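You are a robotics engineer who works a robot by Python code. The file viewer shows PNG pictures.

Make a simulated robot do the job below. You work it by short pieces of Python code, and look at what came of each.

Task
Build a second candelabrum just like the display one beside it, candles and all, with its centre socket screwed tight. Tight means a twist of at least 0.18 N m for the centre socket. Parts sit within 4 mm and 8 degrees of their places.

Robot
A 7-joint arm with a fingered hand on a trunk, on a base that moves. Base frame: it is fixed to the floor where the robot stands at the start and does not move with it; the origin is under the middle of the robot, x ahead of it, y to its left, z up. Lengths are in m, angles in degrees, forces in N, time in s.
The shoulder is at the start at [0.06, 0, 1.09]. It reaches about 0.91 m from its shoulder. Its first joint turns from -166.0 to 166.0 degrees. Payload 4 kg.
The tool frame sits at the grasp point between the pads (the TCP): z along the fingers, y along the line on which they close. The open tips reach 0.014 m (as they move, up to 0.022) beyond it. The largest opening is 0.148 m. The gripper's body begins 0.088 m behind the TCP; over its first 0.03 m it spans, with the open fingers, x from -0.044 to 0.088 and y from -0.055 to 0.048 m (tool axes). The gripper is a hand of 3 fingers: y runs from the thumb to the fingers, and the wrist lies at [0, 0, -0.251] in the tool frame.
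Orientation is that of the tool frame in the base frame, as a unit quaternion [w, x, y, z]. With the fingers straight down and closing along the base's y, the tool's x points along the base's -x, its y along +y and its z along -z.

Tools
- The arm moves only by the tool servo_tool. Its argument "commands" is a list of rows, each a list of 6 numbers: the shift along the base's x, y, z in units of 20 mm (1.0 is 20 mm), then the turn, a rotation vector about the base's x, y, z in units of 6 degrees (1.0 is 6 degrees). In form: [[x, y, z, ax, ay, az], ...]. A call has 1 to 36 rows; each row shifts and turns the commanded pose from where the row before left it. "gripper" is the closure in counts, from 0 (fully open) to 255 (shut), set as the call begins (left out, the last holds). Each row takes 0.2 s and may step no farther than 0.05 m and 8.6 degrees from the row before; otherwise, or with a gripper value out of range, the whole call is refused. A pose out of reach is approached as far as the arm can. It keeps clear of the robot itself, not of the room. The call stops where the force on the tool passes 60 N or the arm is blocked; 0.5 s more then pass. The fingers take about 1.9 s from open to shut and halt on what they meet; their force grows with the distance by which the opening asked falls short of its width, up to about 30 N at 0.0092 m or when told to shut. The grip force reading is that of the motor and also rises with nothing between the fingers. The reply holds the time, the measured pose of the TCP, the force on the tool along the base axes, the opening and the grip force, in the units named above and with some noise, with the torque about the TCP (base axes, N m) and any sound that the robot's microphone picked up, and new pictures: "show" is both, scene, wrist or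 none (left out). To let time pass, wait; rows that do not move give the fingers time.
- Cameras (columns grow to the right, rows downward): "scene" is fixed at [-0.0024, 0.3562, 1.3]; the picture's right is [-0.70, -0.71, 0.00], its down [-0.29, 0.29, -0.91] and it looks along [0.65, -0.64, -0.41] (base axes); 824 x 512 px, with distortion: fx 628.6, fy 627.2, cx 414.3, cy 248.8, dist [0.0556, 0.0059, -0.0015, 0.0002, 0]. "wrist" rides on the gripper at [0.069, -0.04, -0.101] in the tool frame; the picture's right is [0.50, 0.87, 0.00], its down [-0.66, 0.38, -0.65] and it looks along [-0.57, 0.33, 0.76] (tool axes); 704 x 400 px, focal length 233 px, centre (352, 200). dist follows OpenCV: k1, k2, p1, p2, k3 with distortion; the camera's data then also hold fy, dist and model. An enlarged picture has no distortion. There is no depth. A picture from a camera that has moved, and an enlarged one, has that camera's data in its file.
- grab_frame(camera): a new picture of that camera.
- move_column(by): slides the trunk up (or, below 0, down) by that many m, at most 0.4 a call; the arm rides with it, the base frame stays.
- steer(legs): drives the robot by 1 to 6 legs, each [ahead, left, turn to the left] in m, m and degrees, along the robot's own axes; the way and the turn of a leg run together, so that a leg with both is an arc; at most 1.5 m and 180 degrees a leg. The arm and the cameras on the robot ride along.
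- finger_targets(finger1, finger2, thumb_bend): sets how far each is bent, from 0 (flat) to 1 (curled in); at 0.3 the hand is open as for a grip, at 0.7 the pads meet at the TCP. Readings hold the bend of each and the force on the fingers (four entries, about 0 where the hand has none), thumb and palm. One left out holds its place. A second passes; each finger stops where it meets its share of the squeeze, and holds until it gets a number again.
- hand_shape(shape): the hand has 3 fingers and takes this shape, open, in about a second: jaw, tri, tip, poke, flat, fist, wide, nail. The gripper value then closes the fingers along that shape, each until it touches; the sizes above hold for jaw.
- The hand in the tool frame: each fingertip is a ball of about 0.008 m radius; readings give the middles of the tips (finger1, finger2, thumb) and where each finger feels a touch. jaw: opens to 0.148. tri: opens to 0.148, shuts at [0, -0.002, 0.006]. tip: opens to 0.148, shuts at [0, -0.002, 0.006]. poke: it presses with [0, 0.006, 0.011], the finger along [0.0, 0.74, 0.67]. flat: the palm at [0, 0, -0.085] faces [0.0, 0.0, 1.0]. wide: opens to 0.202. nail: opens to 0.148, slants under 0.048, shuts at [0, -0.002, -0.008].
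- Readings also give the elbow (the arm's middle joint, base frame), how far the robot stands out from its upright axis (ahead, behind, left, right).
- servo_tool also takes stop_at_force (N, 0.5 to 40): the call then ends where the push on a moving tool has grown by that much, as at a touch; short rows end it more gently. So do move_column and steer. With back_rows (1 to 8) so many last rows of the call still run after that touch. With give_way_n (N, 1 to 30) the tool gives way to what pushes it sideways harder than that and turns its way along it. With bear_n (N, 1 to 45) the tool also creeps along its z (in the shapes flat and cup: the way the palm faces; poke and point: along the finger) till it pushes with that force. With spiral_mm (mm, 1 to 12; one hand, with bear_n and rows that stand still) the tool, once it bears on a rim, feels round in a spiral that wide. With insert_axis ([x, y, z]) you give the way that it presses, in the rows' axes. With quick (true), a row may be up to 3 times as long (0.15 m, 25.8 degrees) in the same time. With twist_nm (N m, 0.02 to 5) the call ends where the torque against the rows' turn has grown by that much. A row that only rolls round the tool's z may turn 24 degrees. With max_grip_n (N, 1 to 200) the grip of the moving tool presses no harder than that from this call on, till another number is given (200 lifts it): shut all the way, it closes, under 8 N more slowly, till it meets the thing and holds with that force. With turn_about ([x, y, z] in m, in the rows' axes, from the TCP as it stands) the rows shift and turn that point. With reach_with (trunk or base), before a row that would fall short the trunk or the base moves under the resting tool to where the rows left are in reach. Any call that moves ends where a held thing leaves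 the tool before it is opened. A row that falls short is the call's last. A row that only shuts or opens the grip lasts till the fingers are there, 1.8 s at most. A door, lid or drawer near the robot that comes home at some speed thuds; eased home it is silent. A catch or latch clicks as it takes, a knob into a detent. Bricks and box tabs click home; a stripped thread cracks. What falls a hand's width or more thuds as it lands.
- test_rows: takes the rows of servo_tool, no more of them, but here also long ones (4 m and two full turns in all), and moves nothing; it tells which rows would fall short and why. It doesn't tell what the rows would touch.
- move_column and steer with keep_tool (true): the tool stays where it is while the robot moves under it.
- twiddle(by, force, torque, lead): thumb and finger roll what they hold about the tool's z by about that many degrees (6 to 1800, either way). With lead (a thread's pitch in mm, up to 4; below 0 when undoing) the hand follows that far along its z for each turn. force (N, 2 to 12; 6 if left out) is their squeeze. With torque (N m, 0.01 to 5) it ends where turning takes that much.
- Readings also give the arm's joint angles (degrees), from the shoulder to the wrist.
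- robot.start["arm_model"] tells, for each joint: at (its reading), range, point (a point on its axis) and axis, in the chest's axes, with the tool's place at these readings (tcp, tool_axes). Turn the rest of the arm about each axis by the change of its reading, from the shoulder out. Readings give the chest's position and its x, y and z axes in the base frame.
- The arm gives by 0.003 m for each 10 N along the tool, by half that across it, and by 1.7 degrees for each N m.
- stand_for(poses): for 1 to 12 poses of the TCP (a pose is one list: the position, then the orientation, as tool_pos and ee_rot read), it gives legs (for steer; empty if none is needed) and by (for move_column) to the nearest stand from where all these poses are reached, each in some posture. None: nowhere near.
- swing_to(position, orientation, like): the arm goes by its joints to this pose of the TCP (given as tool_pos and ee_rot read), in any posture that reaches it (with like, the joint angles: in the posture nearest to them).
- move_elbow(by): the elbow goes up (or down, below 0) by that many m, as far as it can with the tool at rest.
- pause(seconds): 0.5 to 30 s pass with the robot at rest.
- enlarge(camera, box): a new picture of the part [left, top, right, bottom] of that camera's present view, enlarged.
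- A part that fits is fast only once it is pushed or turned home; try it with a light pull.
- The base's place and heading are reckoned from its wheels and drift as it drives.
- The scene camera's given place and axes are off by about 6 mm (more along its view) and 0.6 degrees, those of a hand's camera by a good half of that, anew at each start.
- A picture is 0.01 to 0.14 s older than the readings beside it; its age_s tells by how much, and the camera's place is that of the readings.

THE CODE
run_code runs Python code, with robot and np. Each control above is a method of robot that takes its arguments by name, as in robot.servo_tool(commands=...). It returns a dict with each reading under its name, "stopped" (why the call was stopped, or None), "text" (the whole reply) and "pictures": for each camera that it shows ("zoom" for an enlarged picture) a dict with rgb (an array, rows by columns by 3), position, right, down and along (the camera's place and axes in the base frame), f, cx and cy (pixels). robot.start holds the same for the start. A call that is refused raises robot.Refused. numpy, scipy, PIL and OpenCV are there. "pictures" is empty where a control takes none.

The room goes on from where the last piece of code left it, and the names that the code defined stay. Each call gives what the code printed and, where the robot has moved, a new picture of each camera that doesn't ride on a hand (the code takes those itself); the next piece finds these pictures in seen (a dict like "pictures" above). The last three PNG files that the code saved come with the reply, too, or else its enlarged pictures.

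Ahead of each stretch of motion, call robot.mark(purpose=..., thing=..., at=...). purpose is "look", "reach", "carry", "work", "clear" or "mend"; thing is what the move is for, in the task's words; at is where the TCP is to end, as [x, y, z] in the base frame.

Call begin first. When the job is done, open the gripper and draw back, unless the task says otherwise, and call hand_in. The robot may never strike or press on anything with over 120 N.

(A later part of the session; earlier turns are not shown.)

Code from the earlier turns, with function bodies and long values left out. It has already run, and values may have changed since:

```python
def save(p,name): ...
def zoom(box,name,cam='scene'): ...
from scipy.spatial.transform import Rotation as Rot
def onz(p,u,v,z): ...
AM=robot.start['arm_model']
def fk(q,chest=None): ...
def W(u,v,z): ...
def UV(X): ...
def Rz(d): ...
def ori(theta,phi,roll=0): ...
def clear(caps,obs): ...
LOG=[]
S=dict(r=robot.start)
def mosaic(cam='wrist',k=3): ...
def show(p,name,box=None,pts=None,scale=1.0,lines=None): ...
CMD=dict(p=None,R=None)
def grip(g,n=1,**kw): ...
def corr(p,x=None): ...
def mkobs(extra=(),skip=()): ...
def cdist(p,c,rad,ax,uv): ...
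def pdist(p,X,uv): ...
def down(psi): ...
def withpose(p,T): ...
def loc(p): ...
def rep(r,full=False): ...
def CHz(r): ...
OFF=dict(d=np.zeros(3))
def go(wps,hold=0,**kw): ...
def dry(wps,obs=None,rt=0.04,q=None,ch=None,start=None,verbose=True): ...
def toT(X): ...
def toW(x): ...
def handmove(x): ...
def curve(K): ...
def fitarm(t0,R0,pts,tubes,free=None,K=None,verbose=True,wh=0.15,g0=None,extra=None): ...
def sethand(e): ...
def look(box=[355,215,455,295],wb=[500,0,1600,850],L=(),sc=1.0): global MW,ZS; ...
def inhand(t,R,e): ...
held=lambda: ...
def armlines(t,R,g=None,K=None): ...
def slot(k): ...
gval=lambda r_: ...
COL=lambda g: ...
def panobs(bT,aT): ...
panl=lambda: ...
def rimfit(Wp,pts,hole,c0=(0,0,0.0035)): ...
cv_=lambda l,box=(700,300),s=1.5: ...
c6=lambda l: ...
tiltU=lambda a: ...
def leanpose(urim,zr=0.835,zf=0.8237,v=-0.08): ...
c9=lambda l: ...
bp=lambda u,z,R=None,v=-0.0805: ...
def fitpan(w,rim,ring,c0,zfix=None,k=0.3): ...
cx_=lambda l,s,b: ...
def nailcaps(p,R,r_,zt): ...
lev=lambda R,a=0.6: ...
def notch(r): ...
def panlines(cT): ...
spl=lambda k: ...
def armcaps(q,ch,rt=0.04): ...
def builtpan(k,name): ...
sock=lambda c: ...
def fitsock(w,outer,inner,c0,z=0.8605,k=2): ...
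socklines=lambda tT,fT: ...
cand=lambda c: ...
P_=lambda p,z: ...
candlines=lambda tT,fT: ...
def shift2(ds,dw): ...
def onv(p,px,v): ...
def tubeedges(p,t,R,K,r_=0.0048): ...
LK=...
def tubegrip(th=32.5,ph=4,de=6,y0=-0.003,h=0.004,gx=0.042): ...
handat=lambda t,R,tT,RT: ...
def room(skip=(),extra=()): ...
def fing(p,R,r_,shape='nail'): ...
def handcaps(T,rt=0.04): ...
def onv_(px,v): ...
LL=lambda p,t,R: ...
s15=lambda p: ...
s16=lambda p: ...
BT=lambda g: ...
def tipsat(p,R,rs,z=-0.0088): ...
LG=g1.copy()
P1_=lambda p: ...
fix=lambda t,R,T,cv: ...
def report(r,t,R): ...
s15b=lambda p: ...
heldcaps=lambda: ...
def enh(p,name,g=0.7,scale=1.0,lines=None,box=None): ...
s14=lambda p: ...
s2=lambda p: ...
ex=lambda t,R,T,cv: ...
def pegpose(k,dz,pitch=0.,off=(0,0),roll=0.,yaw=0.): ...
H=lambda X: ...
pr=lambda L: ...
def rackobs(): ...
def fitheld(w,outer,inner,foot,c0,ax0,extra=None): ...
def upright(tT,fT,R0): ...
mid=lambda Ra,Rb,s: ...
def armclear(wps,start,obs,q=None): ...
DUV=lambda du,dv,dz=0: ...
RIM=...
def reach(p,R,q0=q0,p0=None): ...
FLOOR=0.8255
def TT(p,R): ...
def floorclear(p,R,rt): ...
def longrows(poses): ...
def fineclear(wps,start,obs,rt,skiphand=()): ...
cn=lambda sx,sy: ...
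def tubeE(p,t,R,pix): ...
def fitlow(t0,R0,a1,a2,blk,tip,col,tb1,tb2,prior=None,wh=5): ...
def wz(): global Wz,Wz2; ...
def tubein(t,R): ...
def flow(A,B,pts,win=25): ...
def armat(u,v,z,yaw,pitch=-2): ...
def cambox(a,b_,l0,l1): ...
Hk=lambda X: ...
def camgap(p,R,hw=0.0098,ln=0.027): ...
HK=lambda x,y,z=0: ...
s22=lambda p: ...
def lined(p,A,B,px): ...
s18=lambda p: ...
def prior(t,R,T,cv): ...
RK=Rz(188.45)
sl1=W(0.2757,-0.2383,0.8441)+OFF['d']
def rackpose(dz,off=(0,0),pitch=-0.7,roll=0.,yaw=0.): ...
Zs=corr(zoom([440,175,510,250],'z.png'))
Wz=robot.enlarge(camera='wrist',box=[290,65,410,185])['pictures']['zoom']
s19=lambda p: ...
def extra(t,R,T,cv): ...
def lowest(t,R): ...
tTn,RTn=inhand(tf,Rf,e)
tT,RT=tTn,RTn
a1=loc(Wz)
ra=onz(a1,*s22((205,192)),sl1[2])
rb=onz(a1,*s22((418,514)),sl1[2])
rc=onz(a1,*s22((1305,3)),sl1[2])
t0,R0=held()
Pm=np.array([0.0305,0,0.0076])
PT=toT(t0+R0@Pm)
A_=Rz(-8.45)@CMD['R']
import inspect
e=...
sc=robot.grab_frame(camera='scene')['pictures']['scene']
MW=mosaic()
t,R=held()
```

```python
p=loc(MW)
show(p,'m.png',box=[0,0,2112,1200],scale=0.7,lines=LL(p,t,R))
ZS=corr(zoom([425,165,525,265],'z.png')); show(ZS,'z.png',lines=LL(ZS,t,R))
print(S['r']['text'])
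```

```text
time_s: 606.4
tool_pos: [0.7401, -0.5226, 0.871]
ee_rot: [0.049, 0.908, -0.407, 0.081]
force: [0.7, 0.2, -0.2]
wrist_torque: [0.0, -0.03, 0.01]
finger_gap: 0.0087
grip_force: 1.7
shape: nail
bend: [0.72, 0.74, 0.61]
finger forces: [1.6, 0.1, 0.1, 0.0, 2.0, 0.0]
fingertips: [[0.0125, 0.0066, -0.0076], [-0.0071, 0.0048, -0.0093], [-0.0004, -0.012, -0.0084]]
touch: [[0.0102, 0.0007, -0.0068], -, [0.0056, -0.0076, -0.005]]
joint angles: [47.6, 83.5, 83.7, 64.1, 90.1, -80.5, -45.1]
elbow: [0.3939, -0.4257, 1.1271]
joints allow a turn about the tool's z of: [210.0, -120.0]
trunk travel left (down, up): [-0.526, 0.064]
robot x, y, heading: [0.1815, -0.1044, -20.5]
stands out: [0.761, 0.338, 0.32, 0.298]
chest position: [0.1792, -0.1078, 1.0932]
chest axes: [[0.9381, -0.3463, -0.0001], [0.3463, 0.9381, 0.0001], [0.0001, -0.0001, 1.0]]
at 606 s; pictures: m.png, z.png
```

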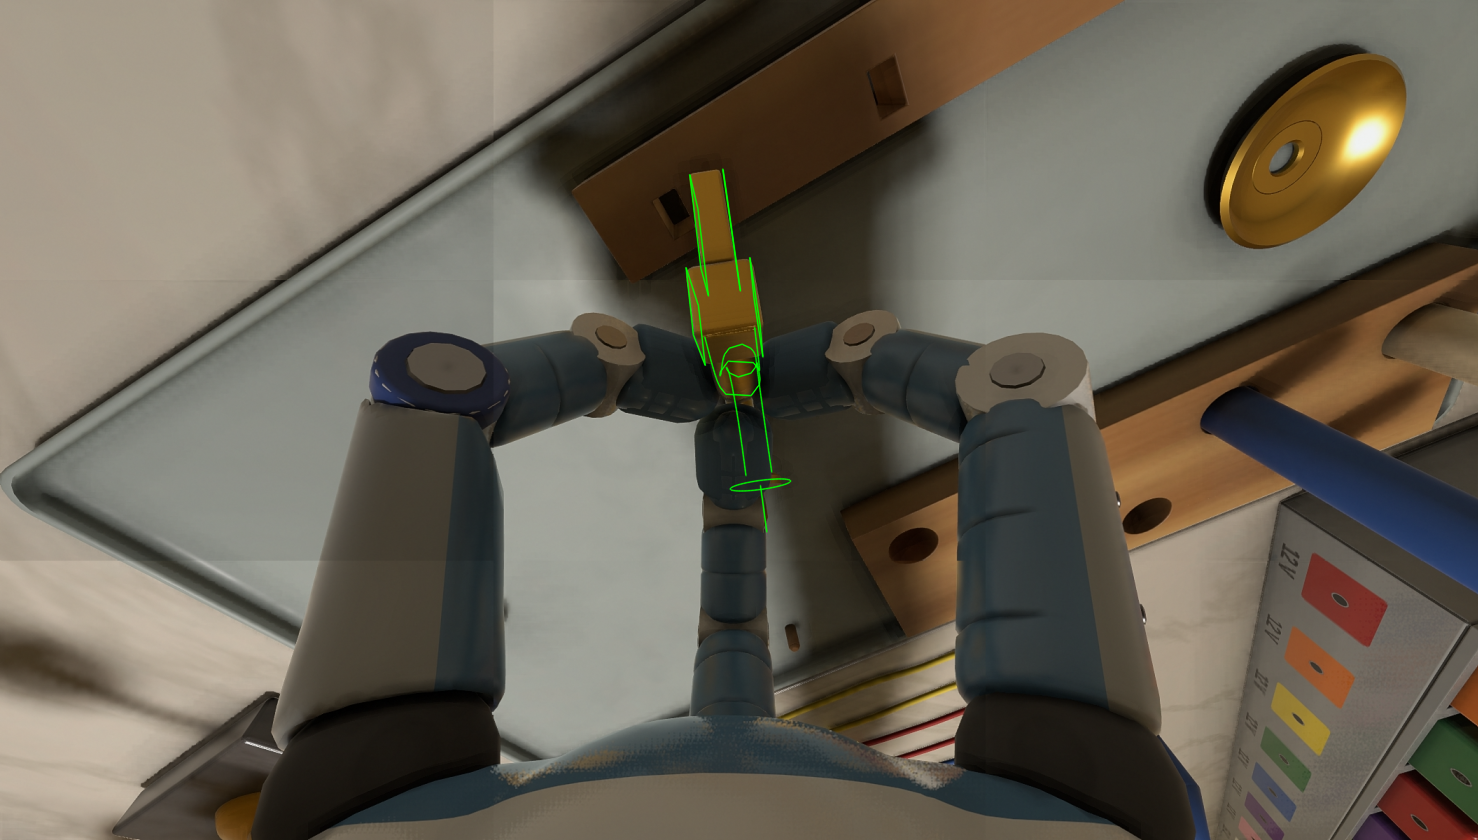

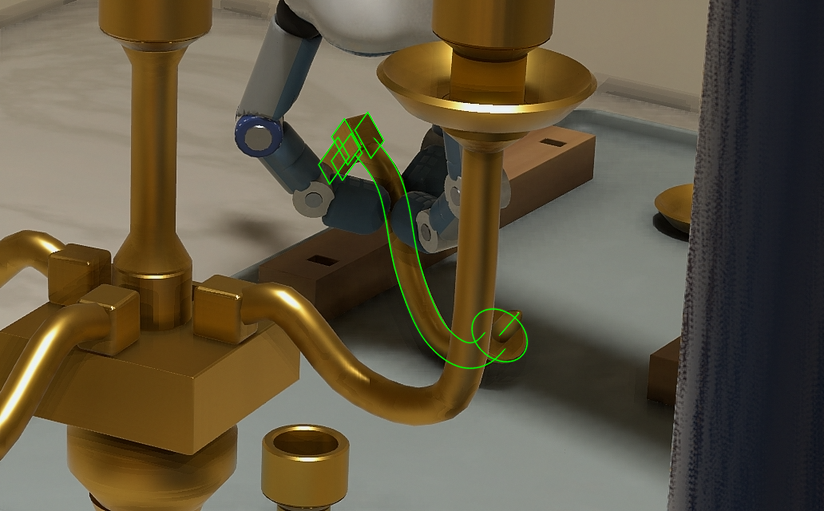

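```python
import linecache,re
ks=sorted([k for k in linecache.cache if re.fullmatch(r'code\d+',k)],key=lambda k:int(k[4:]))
SRC={int(k[4:]):''.join(linecache.cache[k][2]) for k in ks}
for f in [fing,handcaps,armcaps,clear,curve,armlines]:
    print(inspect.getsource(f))
for r_,p_,R_ in LOG:
    if (215<r_['time_s']<300 and r_['shape']!='nail') or 405<r_['time_s']<465 or r_['time_s']>570:
        print(r_['time_s'],r_['shape'],UV(p_).round(3),'ff',[r_['finger forces'][i] for i in (0,1,4)],'grip',r_['grip_force'],'rad',[round(1000*np.hypot(x[0],x[1]+0.002),1) for x in r_['fingertips']],'z',r_['fingertips'][0][2])
```

```text
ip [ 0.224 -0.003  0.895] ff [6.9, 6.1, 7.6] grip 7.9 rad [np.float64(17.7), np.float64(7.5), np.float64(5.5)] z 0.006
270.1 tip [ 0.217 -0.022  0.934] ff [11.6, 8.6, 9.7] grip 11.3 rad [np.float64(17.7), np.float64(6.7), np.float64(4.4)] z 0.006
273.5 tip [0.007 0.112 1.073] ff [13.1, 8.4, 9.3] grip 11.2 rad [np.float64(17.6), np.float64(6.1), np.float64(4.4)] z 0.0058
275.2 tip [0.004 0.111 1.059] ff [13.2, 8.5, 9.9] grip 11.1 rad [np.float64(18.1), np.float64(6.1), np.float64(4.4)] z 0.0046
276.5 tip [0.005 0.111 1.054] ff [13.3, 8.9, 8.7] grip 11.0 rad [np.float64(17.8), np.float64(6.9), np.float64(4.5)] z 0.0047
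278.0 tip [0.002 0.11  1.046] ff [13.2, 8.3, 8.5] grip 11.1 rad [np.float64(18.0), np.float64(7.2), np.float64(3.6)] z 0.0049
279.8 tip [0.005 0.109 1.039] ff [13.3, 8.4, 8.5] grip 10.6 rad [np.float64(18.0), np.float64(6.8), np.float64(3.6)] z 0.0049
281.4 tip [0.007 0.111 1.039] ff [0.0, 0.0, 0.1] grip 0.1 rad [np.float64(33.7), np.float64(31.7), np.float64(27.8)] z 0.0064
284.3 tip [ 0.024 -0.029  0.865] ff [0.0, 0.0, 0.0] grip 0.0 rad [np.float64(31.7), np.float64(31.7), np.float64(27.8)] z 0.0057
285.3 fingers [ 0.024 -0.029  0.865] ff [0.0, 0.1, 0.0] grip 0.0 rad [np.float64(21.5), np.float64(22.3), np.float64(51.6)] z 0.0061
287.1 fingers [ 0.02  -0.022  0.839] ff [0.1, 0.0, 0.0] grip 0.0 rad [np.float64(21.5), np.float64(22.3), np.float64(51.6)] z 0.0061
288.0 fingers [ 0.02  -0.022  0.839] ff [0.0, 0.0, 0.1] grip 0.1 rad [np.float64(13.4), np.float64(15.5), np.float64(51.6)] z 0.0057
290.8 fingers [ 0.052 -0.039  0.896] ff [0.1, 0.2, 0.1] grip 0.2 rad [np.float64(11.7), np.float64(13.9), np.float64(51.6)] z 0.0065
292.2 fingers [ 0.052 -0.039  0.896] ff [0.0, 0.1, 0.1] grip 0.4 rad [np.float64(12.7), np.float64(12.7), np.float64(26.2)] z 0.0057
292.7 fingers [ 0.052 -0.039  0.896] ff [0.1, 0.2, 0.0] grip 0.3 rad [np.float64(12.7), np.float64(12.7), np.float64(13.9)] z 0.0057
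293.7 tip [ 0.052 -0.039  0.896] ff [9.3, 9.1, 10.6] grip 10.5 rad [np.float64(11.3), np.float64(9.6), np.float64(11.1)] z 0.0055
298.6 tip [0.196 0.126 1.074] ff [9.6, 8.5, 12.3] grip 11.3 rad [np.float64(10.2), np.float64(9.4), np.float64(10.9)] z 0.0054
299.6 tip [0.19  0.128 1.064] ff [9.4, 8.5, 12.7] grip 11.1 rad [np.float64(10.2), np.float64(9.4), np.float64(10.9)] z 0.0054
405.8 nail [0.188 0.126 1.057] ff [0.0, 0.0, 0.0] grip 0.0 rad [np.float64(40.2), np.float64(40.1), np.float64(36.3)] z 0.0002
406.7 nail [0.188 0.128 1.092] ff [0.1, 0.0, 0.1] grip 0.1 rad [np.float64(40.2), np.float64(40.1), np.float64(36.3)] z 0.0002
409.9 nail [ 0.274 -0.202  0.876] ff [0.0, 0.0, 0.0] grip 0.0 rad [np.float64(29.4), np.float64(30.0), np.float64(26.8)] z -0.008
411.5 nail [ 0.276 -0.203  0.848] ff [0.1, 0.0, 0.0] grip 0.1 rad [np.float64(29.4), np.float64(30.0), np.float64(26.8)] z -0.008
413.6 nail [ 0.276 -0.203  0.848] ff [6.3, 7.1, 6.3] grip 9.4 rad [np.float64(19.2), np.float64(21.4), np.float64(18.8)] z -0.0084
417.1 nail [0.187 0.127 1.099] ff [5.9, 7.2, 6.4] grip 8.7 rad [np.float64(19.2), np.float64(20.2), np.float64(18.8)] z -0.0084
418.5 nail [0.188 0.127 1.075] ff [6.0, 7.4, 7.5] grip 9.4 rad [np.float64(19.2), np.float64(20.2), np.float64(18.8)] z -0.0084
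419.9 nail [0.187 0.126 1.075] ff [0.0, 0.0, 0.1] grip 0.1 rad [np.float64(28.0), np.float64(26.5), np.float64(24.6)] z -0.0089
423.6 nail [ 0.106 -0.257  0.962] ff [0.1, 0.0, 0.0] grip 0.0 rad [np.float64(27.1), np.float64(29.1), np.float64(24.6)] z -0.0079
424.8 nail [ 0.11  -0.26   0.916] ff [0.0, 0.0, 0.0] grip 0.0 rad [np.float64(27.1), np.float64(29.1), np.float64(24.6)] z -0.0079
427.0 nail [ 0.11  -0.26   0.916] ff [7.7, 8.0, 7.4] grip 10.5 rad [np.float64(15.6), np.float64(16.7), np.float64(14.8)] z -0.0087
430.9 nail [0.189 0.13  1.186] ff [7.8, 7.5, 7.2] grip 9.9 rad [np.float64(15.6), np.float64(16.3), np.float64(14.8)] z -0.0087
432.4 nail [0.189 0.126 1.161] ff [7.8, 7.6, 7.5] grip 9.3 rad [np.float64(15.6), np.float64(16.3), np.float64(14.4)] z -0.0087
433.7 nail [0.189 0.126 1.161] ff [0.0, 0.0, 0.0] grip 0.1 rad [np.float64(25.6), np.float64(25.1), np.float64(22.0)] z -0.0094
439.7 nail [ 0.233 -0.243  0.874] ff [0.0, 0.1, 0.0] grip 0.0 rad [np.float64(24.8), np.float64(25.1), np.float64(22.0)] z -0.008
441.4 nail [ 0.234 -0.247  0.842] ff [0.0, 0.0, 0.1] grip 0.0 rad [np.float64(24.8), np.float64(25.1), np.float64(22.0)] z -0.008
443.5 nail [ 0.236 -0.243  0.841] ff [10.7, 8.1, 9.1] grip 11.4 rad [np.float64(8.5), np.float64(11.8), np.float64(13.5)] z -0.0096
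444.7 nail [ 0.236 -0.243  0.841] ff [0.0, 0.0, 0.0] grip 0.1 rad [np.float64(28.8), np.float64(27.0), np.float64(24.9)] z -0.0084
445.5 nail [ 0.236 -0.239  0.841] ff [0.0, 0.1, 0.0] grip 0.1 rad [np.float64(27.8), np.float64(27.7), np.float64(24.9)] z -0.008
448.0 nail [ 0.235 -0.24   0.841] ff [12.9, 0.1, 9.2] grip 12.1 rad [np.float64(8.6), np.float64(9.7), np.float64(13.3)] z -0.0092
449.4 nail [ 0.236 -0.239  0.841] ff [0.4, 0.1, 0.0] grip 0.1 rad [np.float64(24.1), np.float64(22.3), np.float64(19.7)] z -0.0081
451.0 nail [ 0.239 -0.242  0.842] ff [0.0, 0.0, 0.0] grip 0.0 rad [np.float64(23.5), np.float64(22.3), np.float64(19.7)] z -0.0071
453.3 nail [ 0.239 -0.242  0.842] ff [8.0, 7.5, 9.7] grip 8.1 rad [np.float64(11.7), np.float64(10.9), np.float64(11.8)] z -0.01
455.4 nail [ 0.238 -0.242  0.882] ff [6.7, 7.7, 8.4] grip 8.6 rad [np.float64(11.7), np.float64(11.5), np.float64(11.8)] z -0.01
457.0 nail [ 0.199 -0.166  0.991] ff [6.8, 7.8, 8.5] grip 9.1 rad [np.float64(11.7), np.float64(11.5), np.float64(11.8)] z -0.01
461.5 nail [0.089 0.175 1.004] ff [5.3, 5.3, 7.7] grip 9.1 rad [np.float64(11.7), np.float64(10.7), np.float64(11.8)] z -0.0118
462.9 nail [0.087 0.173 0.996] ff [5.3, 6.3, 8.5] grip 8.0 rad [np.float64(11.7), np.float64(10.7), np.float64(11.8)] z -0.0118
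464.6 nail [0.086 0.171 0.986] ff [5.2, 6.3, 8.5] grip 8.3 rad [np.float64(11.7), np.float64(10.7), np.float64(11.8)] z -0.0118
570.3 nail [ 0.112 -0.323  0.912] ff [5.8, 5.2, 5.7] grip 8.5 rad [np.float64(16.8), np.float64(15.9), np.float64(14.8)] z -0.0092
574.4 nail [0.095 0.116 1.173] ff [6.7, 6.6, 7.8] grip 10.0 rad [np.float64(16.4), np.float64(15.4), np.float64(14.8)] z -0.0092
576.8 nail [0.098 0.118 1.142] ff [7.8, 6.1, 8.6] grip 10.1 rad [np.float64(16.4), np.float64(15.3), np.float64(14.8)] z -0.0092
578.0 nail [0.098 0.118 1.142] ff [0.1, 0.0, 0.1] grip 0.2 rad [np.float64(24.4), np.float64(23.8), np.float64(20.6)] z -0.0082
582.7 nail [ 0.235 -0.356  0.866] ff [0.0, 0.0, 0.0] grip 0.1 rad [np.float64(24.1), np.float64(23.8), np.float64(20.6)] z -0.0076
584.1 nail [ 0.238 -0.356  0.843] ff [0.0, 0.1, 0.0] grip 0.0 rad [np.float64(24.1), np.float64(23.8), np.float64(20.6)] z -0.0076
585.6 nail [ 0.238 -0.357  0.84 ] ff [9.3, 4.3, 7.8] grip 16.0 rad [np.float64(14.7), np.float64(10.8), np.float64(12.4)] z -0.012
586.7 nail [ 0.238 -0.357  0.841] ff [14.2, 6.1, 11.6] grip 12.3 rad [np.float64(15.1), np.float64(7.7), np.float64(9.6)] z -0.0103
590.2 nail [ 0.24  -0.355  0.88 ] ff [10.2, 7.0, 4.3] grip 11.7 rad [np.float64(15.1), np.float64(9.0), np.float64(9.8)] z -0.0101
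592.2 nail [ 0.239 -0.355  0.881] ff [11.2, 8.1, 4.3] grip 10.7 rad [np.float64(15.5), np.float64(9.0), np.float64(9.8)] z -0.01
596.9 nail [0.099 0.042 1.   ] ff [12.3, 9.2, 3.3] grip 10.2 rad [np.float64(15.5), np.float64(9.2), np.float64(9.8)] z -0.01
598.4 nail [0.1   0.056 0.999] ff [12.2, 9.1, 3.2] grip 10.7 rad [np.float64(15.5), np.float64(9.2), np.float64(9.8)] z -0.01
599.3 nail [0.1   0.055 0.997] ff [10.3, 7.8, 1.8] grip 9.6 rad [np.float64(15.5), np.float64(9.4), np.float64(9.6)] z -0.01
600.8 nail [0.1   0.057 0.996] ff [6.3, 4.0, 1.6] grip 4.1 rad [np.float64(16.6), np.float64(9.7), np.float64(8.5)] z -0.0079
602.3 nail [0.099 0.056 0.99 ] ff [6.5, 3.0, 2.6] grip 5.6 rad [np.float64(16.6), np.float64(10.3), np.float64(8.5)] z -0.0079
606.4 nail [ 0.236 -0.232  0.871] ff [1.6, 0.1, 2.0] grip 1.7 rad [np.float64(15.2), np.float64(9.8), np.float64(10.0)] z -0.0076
at 606 s; pictures: none, as the robot has not moved
```

```python
for n in list(range(153,165)):
    print('#####',n); print(SRC[n][:700])
for r_,p_,R_ in LOG:
    if 293<r_['time_s']<316:
        print(r_['time_s'],r_['shape'],UV(p_).round(4),r_['force'],(r_['stopped'] or '')[:20],'ff',[r_['finger forces'][i] for i in (0,1,4)],r_['touch'] if 'touch' in r_ else '')
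```

```text
##### 153

s=1.5
pts=[(Sz,G_(1,1,'t'),(293,70)),(Sz,G_(-1,1,'t'),(370,86)),(Sz,G_(-1,-1,'t'),(408,66)),(Sz,G_(1,-1,'t'),(331,52)),(Sz,G_(1,1,'b'),(293,158)),(Sz,G_(-1,1,'b'),(370,175)),(Sz,G_(-1,-1,'b'),(408,149)),(Sz,G_(1,1,'p'),(322,283)),(Sz,G_(-1,1,'p'),(376,294)),(Sz,G_(-1,-1,'p'),(395,281)),
     (Wz,G_(-1,1,'t'),np.array((724,15))/s),(Wz,G_(1,1,'t'),np.array((649,330))/s),(Wz,G_(1,-1,'t'),np.array((456,274))/s),(M38,TIP,np.array((445,843))/1.3+[700,0])]
tub=[(Z38,[(226,60),(227,140),(236,195),(285,227),(330,212)]),(M38,np.array([(513,150),(495,240),(465,320),(440,410),(429,500),(431,590)])/1.3+[700,0])]
hw=[(HP(h,-h),(130,44)),(HP(h,h),(937,277))]
tf=tipfit(S['r']['fingertips'],0.0098)
ex=lambd
##### 154

sethand(e_)
H2,R2_=handfor(0,tT,RT,AG[5]+0.0022,(0.0002,0.0002,0))
r=go([(H2+[0,0,0.005],R2_,0.03,0.002),(H2,R2_,0.015)],hold=1)
Wz=zoom([310,0,420,62],'a.png','wrist'); Sz=corr(zoom([385,192,445,240],'b.png')); show(Wz,'a.png',scale=1.5); show(Sz,'c.png',lines=armlines(*held())+hubw())

##### 155

pts=[(Sz,G_(1,1,'t'),(283,79)),(Sz,G_(-1,1,'t'),(372,97)),(Sz,G_(-1,-1,'t'),(416,73)),(Sz,G_(1,-1,'t'),(328,57)),(Sz,G_(1,1,'b'),(286,180)),(Sz,G_(-1,1,'b'),(375,198)),(Sz,G_(-1,-1,'b'),(419,168)),(Sz,G_(1,1,'p'),(320,327)),(Sz,G_(-1,1,'p'),(384,340)),(Sz,G_(-1,-1,'p'),(404,325)),
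     (Wz,G_(-1,1,'t'),np.array((727,17))/s),(Wz,G_(1,1,'t'),np.array((652,333))/s),(Wz,G_(1,-1,'t'),np.array((459,277))/s)]
hw=[(HP(h,-h),(39,127)),(HP(h,h),(885,354))]
midT0=tT+RT@[AG[6],0,0.055]
ex=lambda t,R,T,cv:np.r_[(T[:3,:3].T@(t+R@[AG[6],0,0.055]-T[:3,3])-midT0),np.concatenate([pdist(cv(Wz),X,np.array(uv)/s) for X,uv in hw])]
t_,R_,g_,e_=fitarm(*held(),pts,[],extra=ex,wh=0.08)
tT,RT=inhand(t_,R_,e_); relsl
##### 156

sethand(e_); ts,Rs=slot(0); R=CMD['R']
p1=CMD['p']+Rs@[0.0001,-0.0012,-0.001]
r=go([(p1,R,0.006,0.0003),(p1-[0,0,0.006],R,0.008)],stop_at_force=3)
Wz=zoom([310,0,420,62],'a.png','wrist'); Sz=corr(zoom([385,192,445,240],'b.png'))

##### 157

p0=CMD['p'].copy()
r=go([(p0+Rs@[-0.0013,0,-0.006],R,0.012,0.002),(p0+Rs@[-0.0015,0,-0.0195],R,0.015)],stop_at_force=4)
Sz=corr(zoom([385,192,445,240],'b.png')); Sz2=corr(zoom([340,150,460,250],'c.png'))

##### 158

Wz=zoom([310,0,420,62],'a.png','wrist'); show(Wz,'a.png',scale=1.5)
Sz3=corr(zoom([398,212,428,232],'b.png'))

##### 159

pts=[(Sz,G_(1,1,'t'),(286,111)),(Sz,G_(-1,1,'t'),(374,129)),(Sz,G_(-1,-1,'t'),(419,105)),(Sz,G_(1,-1,'t'),(331,89)),(Sz,G_(1,1,'b'),(288,212)),(Sz,G_(-1,1,'b'),(377,230)),(Sz,G_(-1,-1,'b'),(422,200)),
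     (Wz,G_(-1,1,'t'),np.array((743,19))/s),(Wz,G_(1,1,'t'),np.array((661,334))/s),(Wz,G_(1,-1,'t'),np.array((468,277))/s)]
hw=[(HP(h,-h),(59,124)),(HP(h,h),(929,359))]
tub=[(Sz2,[(240,125),(242,180),(245,230),(258,280),(300,311),(345,301)])]
midT0=tT+RT@[AG[6],0,0.055]
ex=lambda t,R,T,cv:np.r_[(T[:3,:3].T@(t+R@[AG[6],0,0.055]-T[:3,3])-midT0),np.concatenate([pdist(cv(Wz),X,np.array(uv)/s) for X,uv in hw])]
t_,R_,g_,e_=fitarm(*held(),pts,tub,extra=ex,wh=0.08)
tT,RT=inhand(t_,R_,e_); relslot(0,t
##### 160

sethand(e_); OFF['d']=CMD['p']-meas(S['r']); R=CMD['R']; p0=CMD['p'].copy()
r=go([(p0+Rs@[0.0004,0.0008,0.0004],R,0.004,0.0002),(p0+Rs@[0.0004,0.0008,-0.005],R,0.005)],stop_at_force=4)
Wz=zoom([310,0,420,62],'a.png','wrist'); show(Wz,'a.png',scale=1.5); Sz=corr(zoom([385,192,445,240],'b.png'))

##### 161

p0=CMD['p'].copy()
r=go([(p0+Rs@[-0.0008,-0.0002,-0.005],R,0.008,0.002),(p0+Rs@[-0.0018,-0.0002,-0.0145],R,0.012)],stop_at_force=4)
Wz=zoom([310,0,420,62],'a.png','wrist'); show(Wz,'a.png',scale=1.5); Sz=corr(zoom([385,192,445,240],'b.png'))

##### 162

p0=CMD['p'].copy()
r=go([(p0+Rs@[0.0001,-0.0011,0.0002],R,0.004,0.0002),(p0+Rs@[0.0,-0.0011,-0.0045],R,0.006)],stop_at_force=4)
Wz=zoom([310,0,420,62],'a.png','wrist'); show(Wz,'a.png',scale=1.5); Sz=corr(zoom([385,192,445,240],'b.png'))

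##### 163

p0=CMD['p'].copy()
r=go([(p0+Rs@[0.0013,0.0001,0.0005],R,0.004,0.0002),(p0+Rs@[0.0013,0.0001,-0.004],R,0.005)],stop_at_force=4)
Wz=zoom([310,0,420,62],'a.png','wrist'); show(Wz,'a.png',scale=1.5); Sz=corr(zoom([385,192,445,240],'b.png'))

##### 164

CMD['p']=meas(S['r'])+OFF['d']; p0=CMD['p'].copy(); R=CMD['R']
piv=ts+[0,0,-0.008]; Q=rotm(Rs[:,1],np.radians(-2.2)); p1=piv+Q@(p0-piv)
r=go([(p1+[0,0,-0.0005],Q@R,0.012,0.0005),(p1+[0,0,-0.0045],Q@R,0.005)],stop_at_force=4)
Wz=zoom([310,0,420,62],'a.png','wrist'); show(Wz,'a.png',scale=1.5); Sz=corr(zoom([385,192,445,240],'b.png'))

293.7 tip [ 0.0522 -0.0388  0.8959] [0.6, -0.1, -0.2]  ff [9.3, 9.1, 10.6] [[0.004, 0.0005, 0.005], [-0.0035, 0.0008, 0.0043], [-0.0001, -0.0081, 0.0058]]
298.6 tip [0.1958 0.1263 1.0741] [-1.0, 0.3, -1.4]  ff [9.6, 8.5, 12.3] [[0.0038, 0.0012, 0.005], [-0.0033, 0.0001, 0.0053], [0.0005, -0.0101, 0.0038]]
299.6 tip [0.1896 0.1281 1.0637] [-0.7, -0.3, -0.5]  ff [9.4, 8.5, 12.7] [[0.0044, 0.0007, 0.0058], [-0.0027, -0.0005, 0.0048], [0.0004, -0.0096, 0.0041]]
301.0 tip [0.1918 0.1268 1.0578] [1.1, 0.1, 0.4]  ff [8.9, 8.1, 12.6] [[0.0035, 0.001, 0.0055], [-0.0036, 0.0005, 0.0063], [0.0002, -0.0077, 0.0047]]
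302.0 tip [0.1925 0.1262 1.0574] [0.8, 0.3, 0.9] stopped in row 2: th ff [9.4, 8.9, 12.7] [[0.0039, 0.0002, 0.0047], [-0.0038, -0.0007, 0.0057], [0.0, -0.0077, 0.0052]]
303.9 tip [0.1928 0.1276 1.052 ] [-0.2, 1.1, -0.4]  ff [9.1, 7.7, 12.4] [[0.0037, 0.0005, 0.0049], [-0.0031, -0.0005, 0.0062], [-0.0002, -0.008, 0.0049]]
306.2 tip [0.1911 0.1279 1.0425] [-0.2, 0.0, 0.3] stopped in row 8: th ff [10.0, 7.7, 13.6] [[0.0037, 0.0003, 0.0053], [-0.0031, 0.0004, 0.0055], [-0.0002, -0.0079, 0.0037]]
307.8 tip [0.1897 0.1261 1.0421] [0.2, 1.1, 1.3] stopped in row 5: th ff [10.6, 8.0, 13.7] [[0.0043, 0.0, 0.0051], [-0.0043, -0.0001, 0.0053], [-0.0006, -0.0084, 0.0039]]
309.6 tip [0.1908 0.1269 1.0411] [-0.8, 0.2, -0.9] stopped in row 7: th ff [10.2, 7.0, 12.9] [[0.0037, 0.0005, 0.005], [-0.0029, -0.0002, 0.0061], [0.0001, -0.0092, 0.0041]]
312.6 tip [0.1904 0.1274 1.0414] [0.7, 0.0, 0.5] stopped in row 10: t ff [9.9, 7.3, 12.8] [[0.0036, 0.0003, 0.0049], [-0.0037, 0.0002, 0.0059], [-0.0005, -0.0089, 0.0031]]
314.1 tip [0.1889 0.1276 1.0402] [0.4, 0.1, 0.3]  ff [0.0, 0.0, 0.0]
at 606 s; pictures: none, as the robot has not moved
```

```python
t0,R0=held(); print(RT.round(3), FLOOR)
Ry=lambda d:Rot.from_rotvec([0,np.radians(d),0]).as_matrix(); Rx=lambda d:Rot.from_rotvec([np.radians(d),0,0]).as_matrix()
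eul=lambda R:Rot.from_matrix(Rz(-8.45)@R).as_euler('ZYX',degrees=True).round(1)
print('arm yaw,pitch,roll',eul(R0))
CL=curve(LK)
def standpose(h,th,ro,U):
    R=Rz(h+8.45)@Ry(th)@Rx(ro); C=CL@R.T; w_=np.exp(-(C[:,2]-C[:,2].min())/0.0002); c=(C*w_[:,None]).sum(0)/w_.sum(); c[2]=C[:,2].min()
    return W(U[0],U[1],0.8237+0.0048)-c,R
def pinchhand(t,R,de):
    Rh=R@Ry(de)@RT.T; return t+R@Pm-Rh@PT,Rh
def boxd(X,lo=(0.265,-0.439,0.82),hi=(0.291,-0.219,0.8445)):
    x=UV(X); return np.linalg.norm(np.maximum(np.maximum(np.array(lo)-x,x-np.array(hi)),0))
def rackclear(caps): return min((round(min(boxd(a+(b-a)*s) for s in np.linspace(0,1,9))-r_,4),n) for n,a,b,r_ in caps)
def pegpts(t,R): return [t+R@[sx*LG[3],sy*LG[4],z] for sx in(-1,1) for sy in(-1,1) for z in (-LG[5],-0.01)]+[t+R@[LG[11]+sx*LG[0],sy*LG[1],z] for sx in(-1,1) for sy in(-1,1) for z in (0,LG[2])]
h0,th0,ro0=eul(R0)
tips=np.array(S['r']['fingertips'])
KEY=[(h0,th0,ro0,(0.2038,-0.2253),0),(176,35,1.5,(0.2025,-0.2245),3),(187,26,0,(0.2015,-0.2225),7),(189,14,-1,(0.2015,-0.2215),13),(189,6,-2,(0.202,-0.2215),17),(189,2.7,-5,(0.2025,-0.2215),18)]
for h,th,ro,U,de in KEY:
    t,R=standpose(h,th,ro,U); p,Rh=pinchhand(t,R,de); f2=p+Rh@tips[1]
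    print(h,th,'P',UV(t+R@Pm).round(4),'peg',UV(t+R@[0,0,-LG[5]]).round(4),'peg-rack %.1f'%(1e3*min(boxd(x) for x in pegpts(t,R))),'f2-tube %.1f'%(1e3*np.linalg.norm(CL@R.T+t-f2,axis=1).min()),'fing-rack',rackclear(fing(p,Rh,[0.0152,0.0098,0.010])),rackclear(fing(p,Rh,0.021)),'z',(Rz(-8.45)@Rh[:,2]).round(2))
print([(o[0],UV(o[1]).round(3),UV(o[2]).round(3),o[3]) for o in mkobs(skip=('rod','cs','arm1','arm2'))+RIM])
```

```text
[[-0.684  0.612 -0.398]
 [ 0.49   0.789  0.37 ]
 [ 0.54   0.058 -0.84 ]] 0.8255
arm yaw,pitch,roll [162.8  40.4   4.6]
162.8 40.4 P [ 0.2404 -0.2355  0.8781] peg [ 0.2791 -0.2498  0.8769] peg-rack 29.2 f2-tube 16.4 fing-rack (np.float64(0.031), 'th') (np.float64(0.0277), 'th') z [ 0.09 -0.16 -0.98]
176 35 P [ 0.2424 -0.2269  0.8745] peg [ 0.2831 -0.2305  0.8693] peg-rack 22.1 f2-tube 16.1 fing-rack (np.float64(0.0302), 'th') (np.float64(0.028), 'th') z [ 0.08 -0.09 -0.99]
187 26 P [ 0.2433 -0.2174  0.868 ] peg [ 0.2826 -0.2125  0.8565] peg-rack 10.4 f2-tube 15.8 fing-rack (np.float64(0.0257), 'f1') (np.float64(0.0243), 'f1') z [ 0.01 -0.06 -1.  ]
189 14 P [ 0.2451 -0.2149  0.859 ] peg [ 0.2808 -0.2088  0.8395] peg-rack 6.5 f2-tube 15.1 fing-rack (np.float64(0.0153), 'f1m') (np.float64(0.0143), 'f1m') z [-0.09 -0.06 -0.99]
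189 6 P [ 0.2464 -0.2152  0.8528] peg [ 0.279  -0.209   0.8284] peg-rack 3.7 f2-tube 14.5 fing-rack (np.float64(0.008), 'f1m') (np.float64(0.0067), 'f1m') z [-0.16 -0.05 -0.99]
189 2.7 P [ 0.247  -0.2162  0.8501] peg [ 0.278  -0.2088  0.824 ] peg-rack 1.6 f2-tube 14.4 fing-rack (np.float64(0.0036), 'f1m') (np.float64(0.0018), 'f1m') z [-0.21 -0.01 -0.98]
[('Dstem', array([0.214, 0.38 , 0.87 ]), array([0.214, 0.38 , 1.23 ]), 0.015), ('Dhub', array([0.214, 0.38 , 0.97 ]), array([0.214, 0.38 , 0.99 ]), 0.042), ('Dcandle', array([0.306, 0.38 , 0.98 ]), array([0.306, 0.38 , 1.225]), 0.012), ('Dpan', array([0.306, 0.38 , 1.092]), array([0.306, 0.38 , 1.093]), 0.028), ('Darm', array([0.214, 0.38 , 1.01 ]), array([0.306, 0.38 , 0.98 ]), 0.012), ('Dcandle', array([0.122, 0.38 , 0.98 ]), array([0.122, 0.38 , 1.225]), 0.012), ('Dpan', array([0.122, 0.38 , 1.092]), array([0.122, 0.38 , 1.093]), 0.028), ('Darm', array([0.214, 0.38 , 1.01 ]), array([0.122, 0.38 , 0.98 ]), 0.012), ('Dcandle', array([0.214, 0.501, 0.98 ]), array([0.214, 0.501, 1.18 ]), 0.012), ('Dpan', array([0.214, 0.501, 1.046]), array([0.214, 0.501, 1.047]), 0.028), ('Darm', array([0.214, 0.38 , 1.01 ]), array([0.214, 0.501, 0.98 ]), 0.012), ('Dcandle', array([0.214, 0.259, 0.98 ]), array([0.214, 0.259, 1.18 ]), 0.012), ('Dpan', array([0.214, 0.259, 1.046]), array([0.214, 0.259, 1.047]), 0.028), ('Darm', array([0.214, 0.38 , 1.01 ]), array([0.214, 0.259, 0.98 ]), 0.012), ('blue1', array([ 0.113, -0.391,  0.83 ]), array([ 0.113, -0.391,  0.945]), 0.011), ('blue2', array([ 0.068, -0.293,  0.83 ]), array([ 0.068, -0.293,  0.945]), 0.011), ('red2', array([ 0.068, -0.424,  0.83 ]), array([ 0.068, -0.424,  0.945]), 0.011), ('cream1', array([ 0.113, -0.456,  0.83 ]), array([ 0.113, -0.456,  0.945]), 0.011), ('rack', array([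 0.273, -0.23 ,  0.833]), array([ 0.273, -0.425,  0.833]), 0.013), ('rimL', array([ 0.05 , -0.003,  0.832]), array([ 0.295, -0.003,  0.832]), 0.003), ('rimF', array([ 0.04 , -0.01 ,  0.832]), array([ 0.04 , -0.25 ,  0.832]), 0.003), ('rimB', array([ 0.309, -0.01 ,  0.83 ]), array([ 0.309, -0.5  ,  0.83 ]), 0.003), ('peg', array([ 0.066, -0.183,  0.825]), array([ 0.066, -0.183,  0.841]), 0.003), ('crack', array([ 0.047, -0.239,  0.842]), array([ 0.13 , -0.239,  0.842]), 0.002), ('crack', array([ 0.047, -0.239,  0.834]), array([ 0.13 , -0.239,  0.834]), 0.002), ('crack', array([ 0.047, -0.239,  0.827]), array([ 0.13 , -0.239,  0.827]), 0.002), ('crack', array([ 0.13 , -0.239,  0.842]), array([ 0.13 , -0.48 ,  0.842]), 0.002), ('crack', array([ 0.13 , -0.239,  0.834]), array([ 0.13 , -0.48 ,  0.834]), 0.002), ('crack', array([ 0.13 , -0.239,  0.827]), array([ 0.13 , -0.48 ,  0.827]), 0.002), ('arack', array([ 0.271, -0.08 ,  0.842]), array([ 0.27 , -0.43 ,  0.842]), 0.003), ('arack', array([ 0.271, -0.08 ,  0.833]), array([ 0.27 , -0.43 ,  0.833]), 0.003), ('arack', array([ 0.281, -0.08 ,  0.842]), array([ 0.281, -0.43 ,  0.842]), 0.003), ('arack', array([ 0.291, -0.08 ,  0.842]), array([ 0.291, -0.43 ,  0.842]), 0.003)]
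at 606 s; pictures: none, as the robot has not moved
```

```python
scc=corr(sc)
print([UV(onz(scc,*p_,0.82)).round(3) for p_ in ((5,305),(200,243),(400,172))])
RIM=[o for o in RIM if o[0]!='arack']+[('arack',W(u_,-0.222,z_),W(u_,-0.436,z_),0.003) for u_,z_ in ((0.268,0.8415),(0.268,0.833),(0.278,0.8415),(0.288,0.8415))]
KEY=[(176,35,1.5,(0.2015,-0.2248),3),(187,26,0,(0.1995,-0.2232),8),(189,15,-1,(0.198,-0.2226),14),(189,6,-1.5,(0.1975,-0.2226),19)]
wps=[]
for h,th,ro,U,de in KEY:
    t,R=standpose(h,th,ro,U); p,Rh=pinchhand(t,R,de); f2=p+Rh@tips[1]; wps.append((p,Rh,0.035,0.01))
    print(h,th,'P',UV(t+R@Pm).round(4),'peg',UV(t+R@[0,0,-LG[5]]).round(4),'peg-rack %.1f'%(1e3*min(boxd(x) for x in pegpts(t,R))),'f2-tube %.1f'%(1e3*np.linalg.norm(CL@R.T+t-f2,axis=1).min()),'fing-rack',rackclear(fing(p,Rh,[0.0152,0.0098,0.010])),'cam',UV(p+Rh@[0.074,-0.043,-0.11]).round(3))
q=dry(wps,obs=room(skip=('rack','arm2','arm2collar','arm2blk'))+RIM,rt=0.012)
```

```text
[array([0.637, 0.444, 0.82 ]), array([0.61 , 0.125, 0.82 ]), array([ 0.597, -0.462,  0.82 ])]
176 35 P [ 0.2414 -0.2272  0.8745] peg [ 0.2821 -0.2308  0.8693] peg-rack 22.1 f2-tube 16.1 fing-rack (np.float64(0.0307), 'th') cam [ 0.308 -0.232  0.985]
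187 26 P [ 0.2413 -0.2181  0.868 ] peg [ 0.2806 -0.2132  0.8565] peg-rack 10.2 f2-tube 15.6 fing-rack (np.float64(0.027), 'f1') cam [ 0.316 -0.211  0.973]
189 15 P [ 0.2414 -0.2161  0.8598] peg [ 0.2775 -0.2098  0.8409] peg-rack 5.4 f2-tube 14.9 fing-rack (np.float64(0.0179), 'f1m') cam [ 0.324 -0.206  0.958]
189 6 P [ 0.2418 -0.2161  0.8528] peg [ 0.2745 -0.2102  0.8284] peg-rack 3.2 f2-tube 14.2 fing-rack (np.float64(0.0109), 'f1m') cam [ 0.332 -0.206  0.945]
Traceback (most recent call last):
  File "code372", line 9, in <module>
    q=dry(wps,obs=room(skip=('rack','arm2','arm2collar','arm2blk'))+RIM,rt=0.012)
  File "code66", line 40, in dry
    q,e=ik(p,R,q,ch); em=max(em,e); qs.append(q); worst=min(worst,clear(armcaps(q,ch,rt),OBS if obs is None else obs))
        ~~^^^^^^^^^^
  File "code12", line 21, in ik
    T,pts,axs=fk(q,ch)
              ~~^^^^^^
  File "code11", line 16, in fk
    pts.append(T[:3,:3]@PT[i]+T[:3,3]); axs.append(T[:3,:3]@AX[i])
               ~~~~~~~~^~~~~~
ValueError: matmul: Input operand 1 does not have enough dimensions (has 0, gufunc core with signature (n?,k),(k,m?)->(n?,m?) requires 1)
at 606 s; pictures: none, as the robot has not moved
```

```python
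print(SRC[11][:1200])
PIN=PT.copy()
ln=[l for l in SRC[11].splitlines() if re.search(r'\bPT\s*=',l)]; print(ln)
```

```text
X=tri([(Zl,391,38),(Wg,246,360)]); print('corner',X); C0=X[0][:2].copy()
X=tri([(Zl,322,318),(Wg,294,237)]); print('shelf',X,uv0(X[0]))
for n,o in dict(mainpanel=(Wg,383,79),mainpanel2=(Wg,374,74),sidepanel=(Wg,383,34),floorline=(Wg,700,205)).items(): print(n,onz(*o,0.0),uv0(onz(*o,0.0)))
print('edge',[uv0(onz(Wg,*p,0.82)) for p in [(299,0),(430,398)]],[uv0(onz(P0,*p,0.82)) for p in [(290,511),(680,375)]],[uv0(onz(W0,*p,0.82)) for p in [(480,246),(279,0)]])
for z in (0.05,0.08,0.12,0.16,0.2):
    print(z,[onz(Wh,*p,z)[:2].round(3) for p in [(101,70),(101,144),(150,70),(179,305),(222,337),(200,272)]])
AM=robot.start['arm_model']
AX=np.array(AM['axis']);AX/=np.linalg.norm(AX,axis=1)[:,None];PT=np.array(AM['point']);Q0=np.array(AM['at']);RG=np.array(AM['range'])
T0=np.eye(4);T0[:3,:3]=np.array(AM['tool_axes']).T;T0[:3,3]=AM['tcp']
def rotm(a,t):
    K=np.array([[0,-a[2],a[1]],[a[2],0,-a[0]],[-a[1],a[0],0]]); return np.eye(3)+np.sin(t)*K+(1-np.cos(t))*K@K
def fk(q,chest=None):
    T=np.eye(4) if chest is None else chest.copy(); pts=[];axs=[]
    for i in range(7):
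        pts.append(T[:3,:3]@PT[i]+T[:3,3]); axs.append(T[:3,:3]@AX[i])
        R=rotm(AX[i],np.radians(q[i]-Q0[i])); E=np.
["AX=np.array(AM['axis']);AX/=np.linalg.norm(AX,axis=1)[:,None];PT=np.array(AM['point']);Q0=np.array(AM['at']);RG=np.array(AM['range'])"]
at 606 s; pictures: none, as the robot has not moved
```

```python
PT=np.array(AM['point'])
def pinchhand(t,R,de):
    Rh=R@Ry(de)@RT.T; return t+R@Pm-Rh@PIN,Rh
print(np.allclose(pinchhand(t,R,19)[0],wps[-1][0]), (fk(S['r']['joint angles'],CHz(S['r']))[0][:3,3]-S['r']['tool_pos']).round(4))
q=dry(wps,obs=room(skip=('rack','arm2','arm2collar','arm2blk'))+RIM,rt=0.012)
robot.mark(purpose='mend',thing='last low arm, stood on the tray for a new grip',at=[float(x) for x in wps[-1][0]])
r=go(wps[:3],stop_at_force=4)
tq,Rq=standpose(*KEY[2][:4])
MW=mosaic(); w=loc(MW); show(w,'m.png',box=[700,100,1500,900],scale=1.3,lines=LL(w,tq,Rq))
ZS=corr(zoom([435,180,515,250],'z.png')); enh(ZS,'z.png',scale=1.4,lines=LL(ZS,tq,Rq))
```

```text
True [ 0.0009 -0.0008 -0.003 ]
rows 34 ikerr 0.0000 clear 0.0132 ('f1m', 'arack') q_end [ 35.  86.  81.  43.  94. -93. -83.] elbow [-0.024 -0.052  1.108] margin [116.  32.  62.  41.  70.  22.  89.] maxstep 2.0
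 test: every row is in reach
t 613.0 stop  | uv [ 0.2348 -0.217   0.856 ] F [-0.3, 0.2, -0.1] T [0.01, -0.03, -0.01] gap 0.0086 grip 0.9 ff [1.4, 0.0, 1.5, 0.1] 
  q [39.4, 84.9, 82.7, 50.5, 94.2, -89.2, -81.2] tips [[0.0115, 0.007, -0.008], [-0.0093, 0.0049, -0.009], [-0.0004, -0.012, -0.0084]] touch [[0.0085, 0.0005, -0.0042], None, [0.0047, -0.007, -0.0049]]
  cmd-meas mm [-3.1  1.7 -3.1] deg [-0.5  -0.55  1.48]
at 613 s; pictures: scene, m.png, z.png
```

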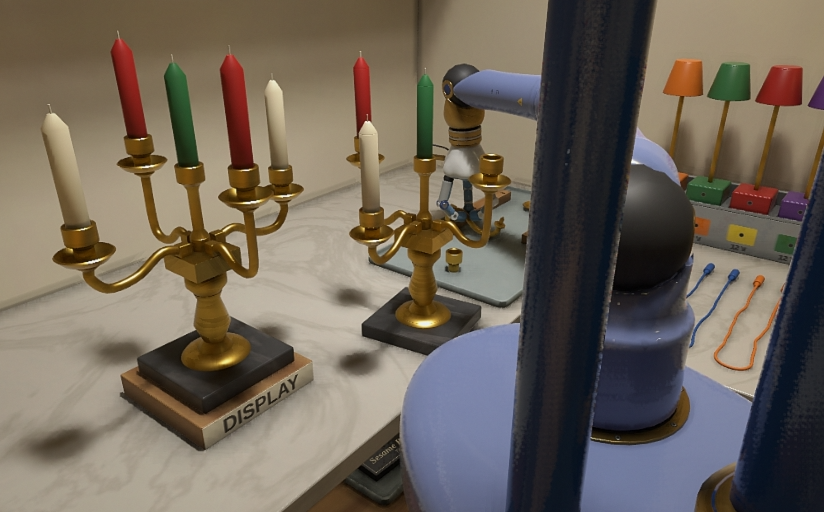

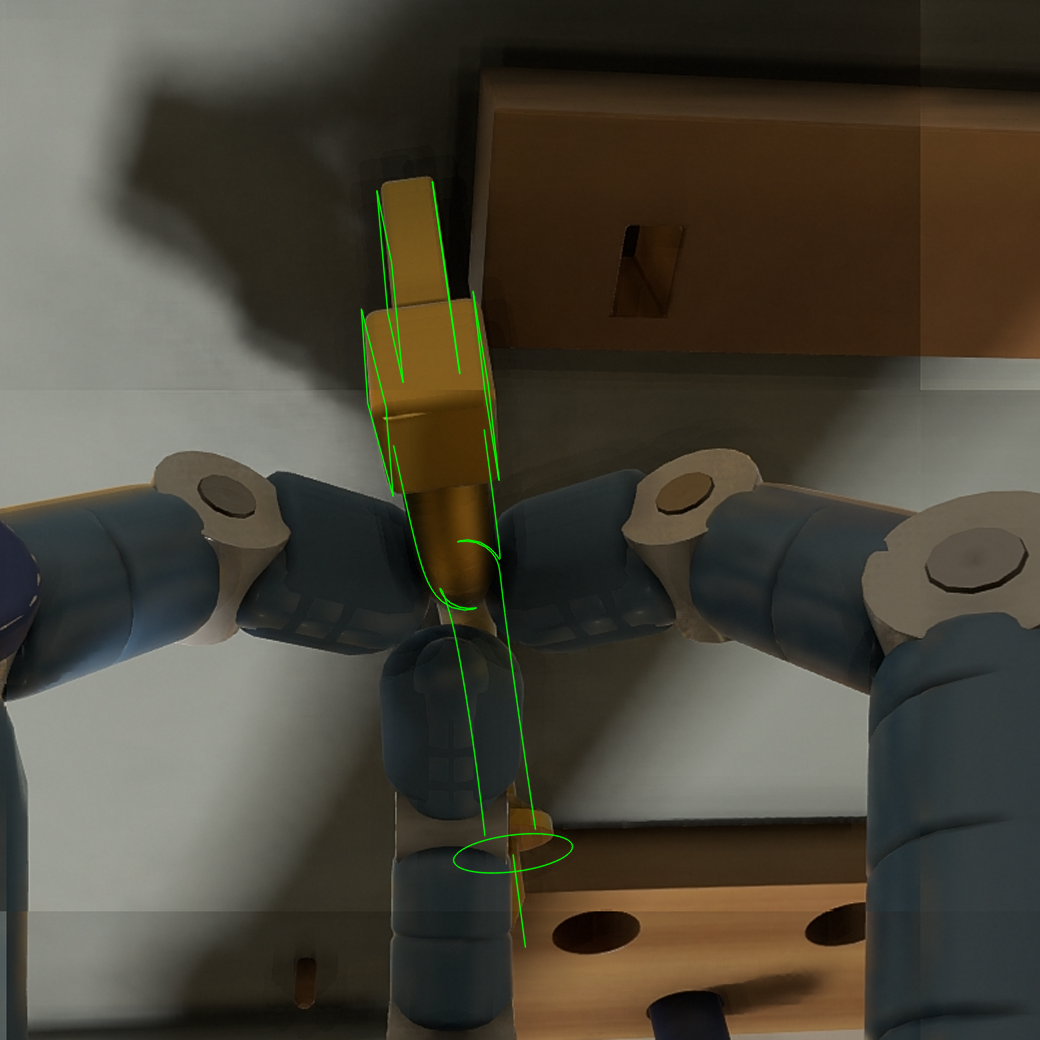

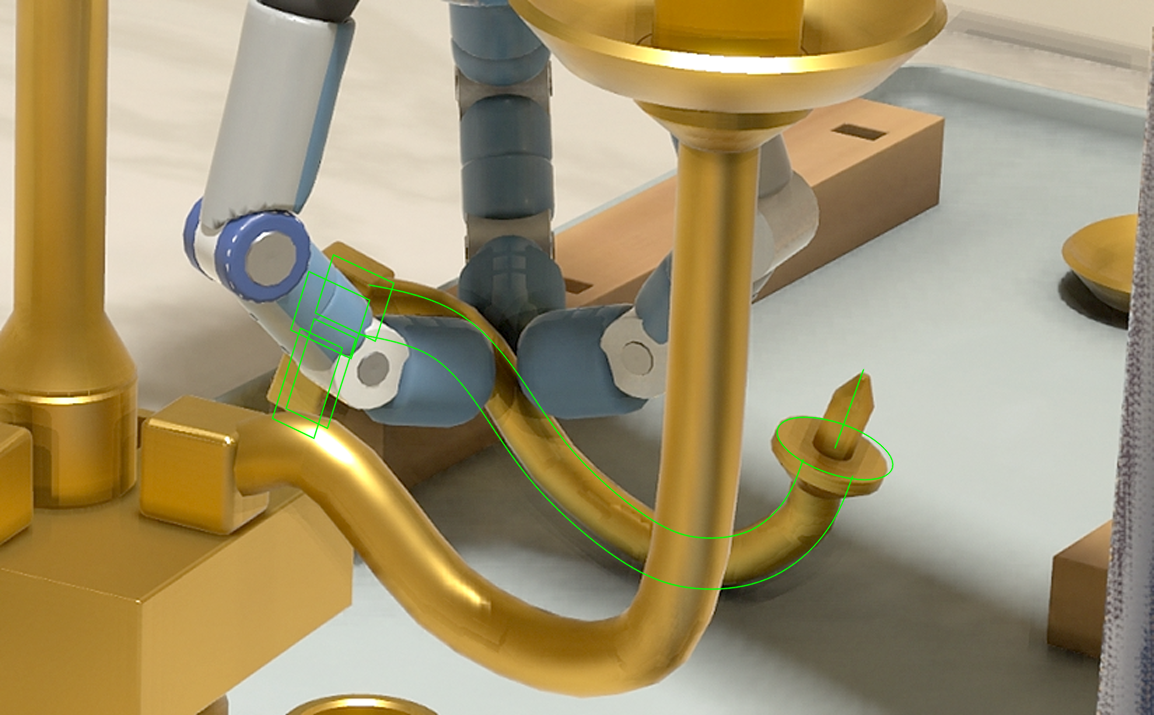

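```python
cw=lambda p:cx_([p],1.3,(700,100))[0]
px,py=LG[3]-0.0002,LG[4]-0.0002; bx0=LG[11]-LG[0]+0.0003; bx1=LG[11]+LG[0]-0.0003; by=LG[1]-0.0003
RKp=lambda x,y:sl1+RK@np.array([x,y,0])
print(UV(sl1),eul(RK))
pts=[(w,(-px,-py,-LG[5]),cw((382,182))),(w,(-px,py,-LG[5]),cw((432,177))),(w,(bx0,-by,0),cw((366,314))),(w,(bx0,by,0),cw((473,300))),(w,(bx0,-by,LG[2]-0.0002),cw((375,417))),(w,(bx0,by,LG[2]-0.0002),cw((495,400))),(w,(bx1,-by,LG[2]-0.0002),cw((397,494))),(w,(bx1,by,LG[2]-0.0002),cw((497,483))),
     (ZS,(LG[6],0,LG[7]),s14((863,372))),(ZS,(LG[6],0,LG[9]),s14((831,445))),(ZS,(bx0,by,LG[2]),s14((345,242))),(ZS,(bx1,by,LG[2]),s14((394,265))),(ZS,(-px,-py,-LG[5]),s14((267,393)))]
def extra(t,R,T,cv):
    o=[pdist(cv(w),RKp(x,y),cw(p_))*0.5 for (x,y),p_ in (((-0.005,-0.0035),(624,226)),((-0.005,0.0035),(683,227)),((0.005,0.0035),(669,317)),((0.005,-0.0035),(610,316)))]
    o.append([((CL@R.T+t)[:,2].min()-0.0048-0.8237)*0.5]); o.append(cdist(cv(w),t+R@[LG[6],0,LG[9]-0.001],0.0108,R[:,2],[cw((553,826))])*0.5)
    return np.concatenate(o)
tf,Rf,_,e=fitarm(tq,Rq,pts,[],K=LK,g0=LG,wh=0.15,extra=extra)
print(eul(Rf)); lowest(tf,Rf); T=handmove(e); w2=withpose(MW,T)
print('rack corner',UV(onz(w2,*cw((495,110)),0.8445)).round(4),UV(onz(w2,*cw((485,300)),0.8445)).round(4),UV(onz(w2,*cw((1035,358)),0.8445)).round(4),'foot',UV(onz(w2,*cw((482,70)),0.8237)).round(4),UV(onz(w2,*cw((470,280)),0.8237)).round(4))
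print('peg',UV(tf+Rf@[0,0,-LG[5]]).round(4))
tTn,RTn=inhand(tf,Rf,e)
show(w2,'m.png',box=[700,100,1500,900],scale=1.3,lines=LL(w2,tf,Rf)); enh(ZS,'z.png',scale=1.4,lines=LL(ZS,tf,Rf))
```

```text
[ 0.2757 -0.2372  0.8452] [180.   0.   0.]
arm [ 0.2739 -0.2128  0.8634] axes(uv)
 [[-0.945  0.159 -0.287]
 [-0.142 -0.987 -0.079]
 [-0.296 -0.034  0.955]] 
 hand err [ 0.7 -1.7 -0.1] [0.61 0.02 0.46] g [  6.6   5.6  12.8   4.6   3.1  20.1 100.7  40.1   4.8  23.2  11.1   1.1] 
 res [-0.2  0.4  0.2  0.   0.1  0.1  0.3 -0.2  0.1 -0.2 -0.2 -0.2  0.1  0.8  0.4  0.4  0.  -0.2 -0.   0.7 -1.6 -0.9 -0.1  0.3  0.5  0.8 -0.5 -0.5 -0.3 -0.4 -0.5
 -0.6 -0.5 -0.6  0.1  0. ]
[-171.4   17.2   -2. ]
lowest: tube [ 0.1993 -0.2237  0.8238] x 0.0823 collar 0.8496 peg 0.8428
rack corner [ 0.2906 -0.2197  0.8445] [ 0.2708 -0.2198  0.8445] [ 0.2647 -0.2902  0.8445] foot [ 0.2897 -0.2196  0.8237] [ 0.2645 -0.2193  0.8237]
peg [ 0.2797 -0.2112  0.8442]
in tool t [ 0.0342 -0.0213 -0.0122] axes
 [[-0.758  0.604 -0.245]
 [ 0.547  0.794  0.264]
 [ 0.354  0.066 -0.933]] tilt in hand 21.1 tilt world 17.3 tips in arm [[0.0342, 0.009, 0.0091], [0.0484, -0.0053, 0.0146], [0.0326, -0.0133, 0.0074]]
at 613 s; pictures: m.png, z.png
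```

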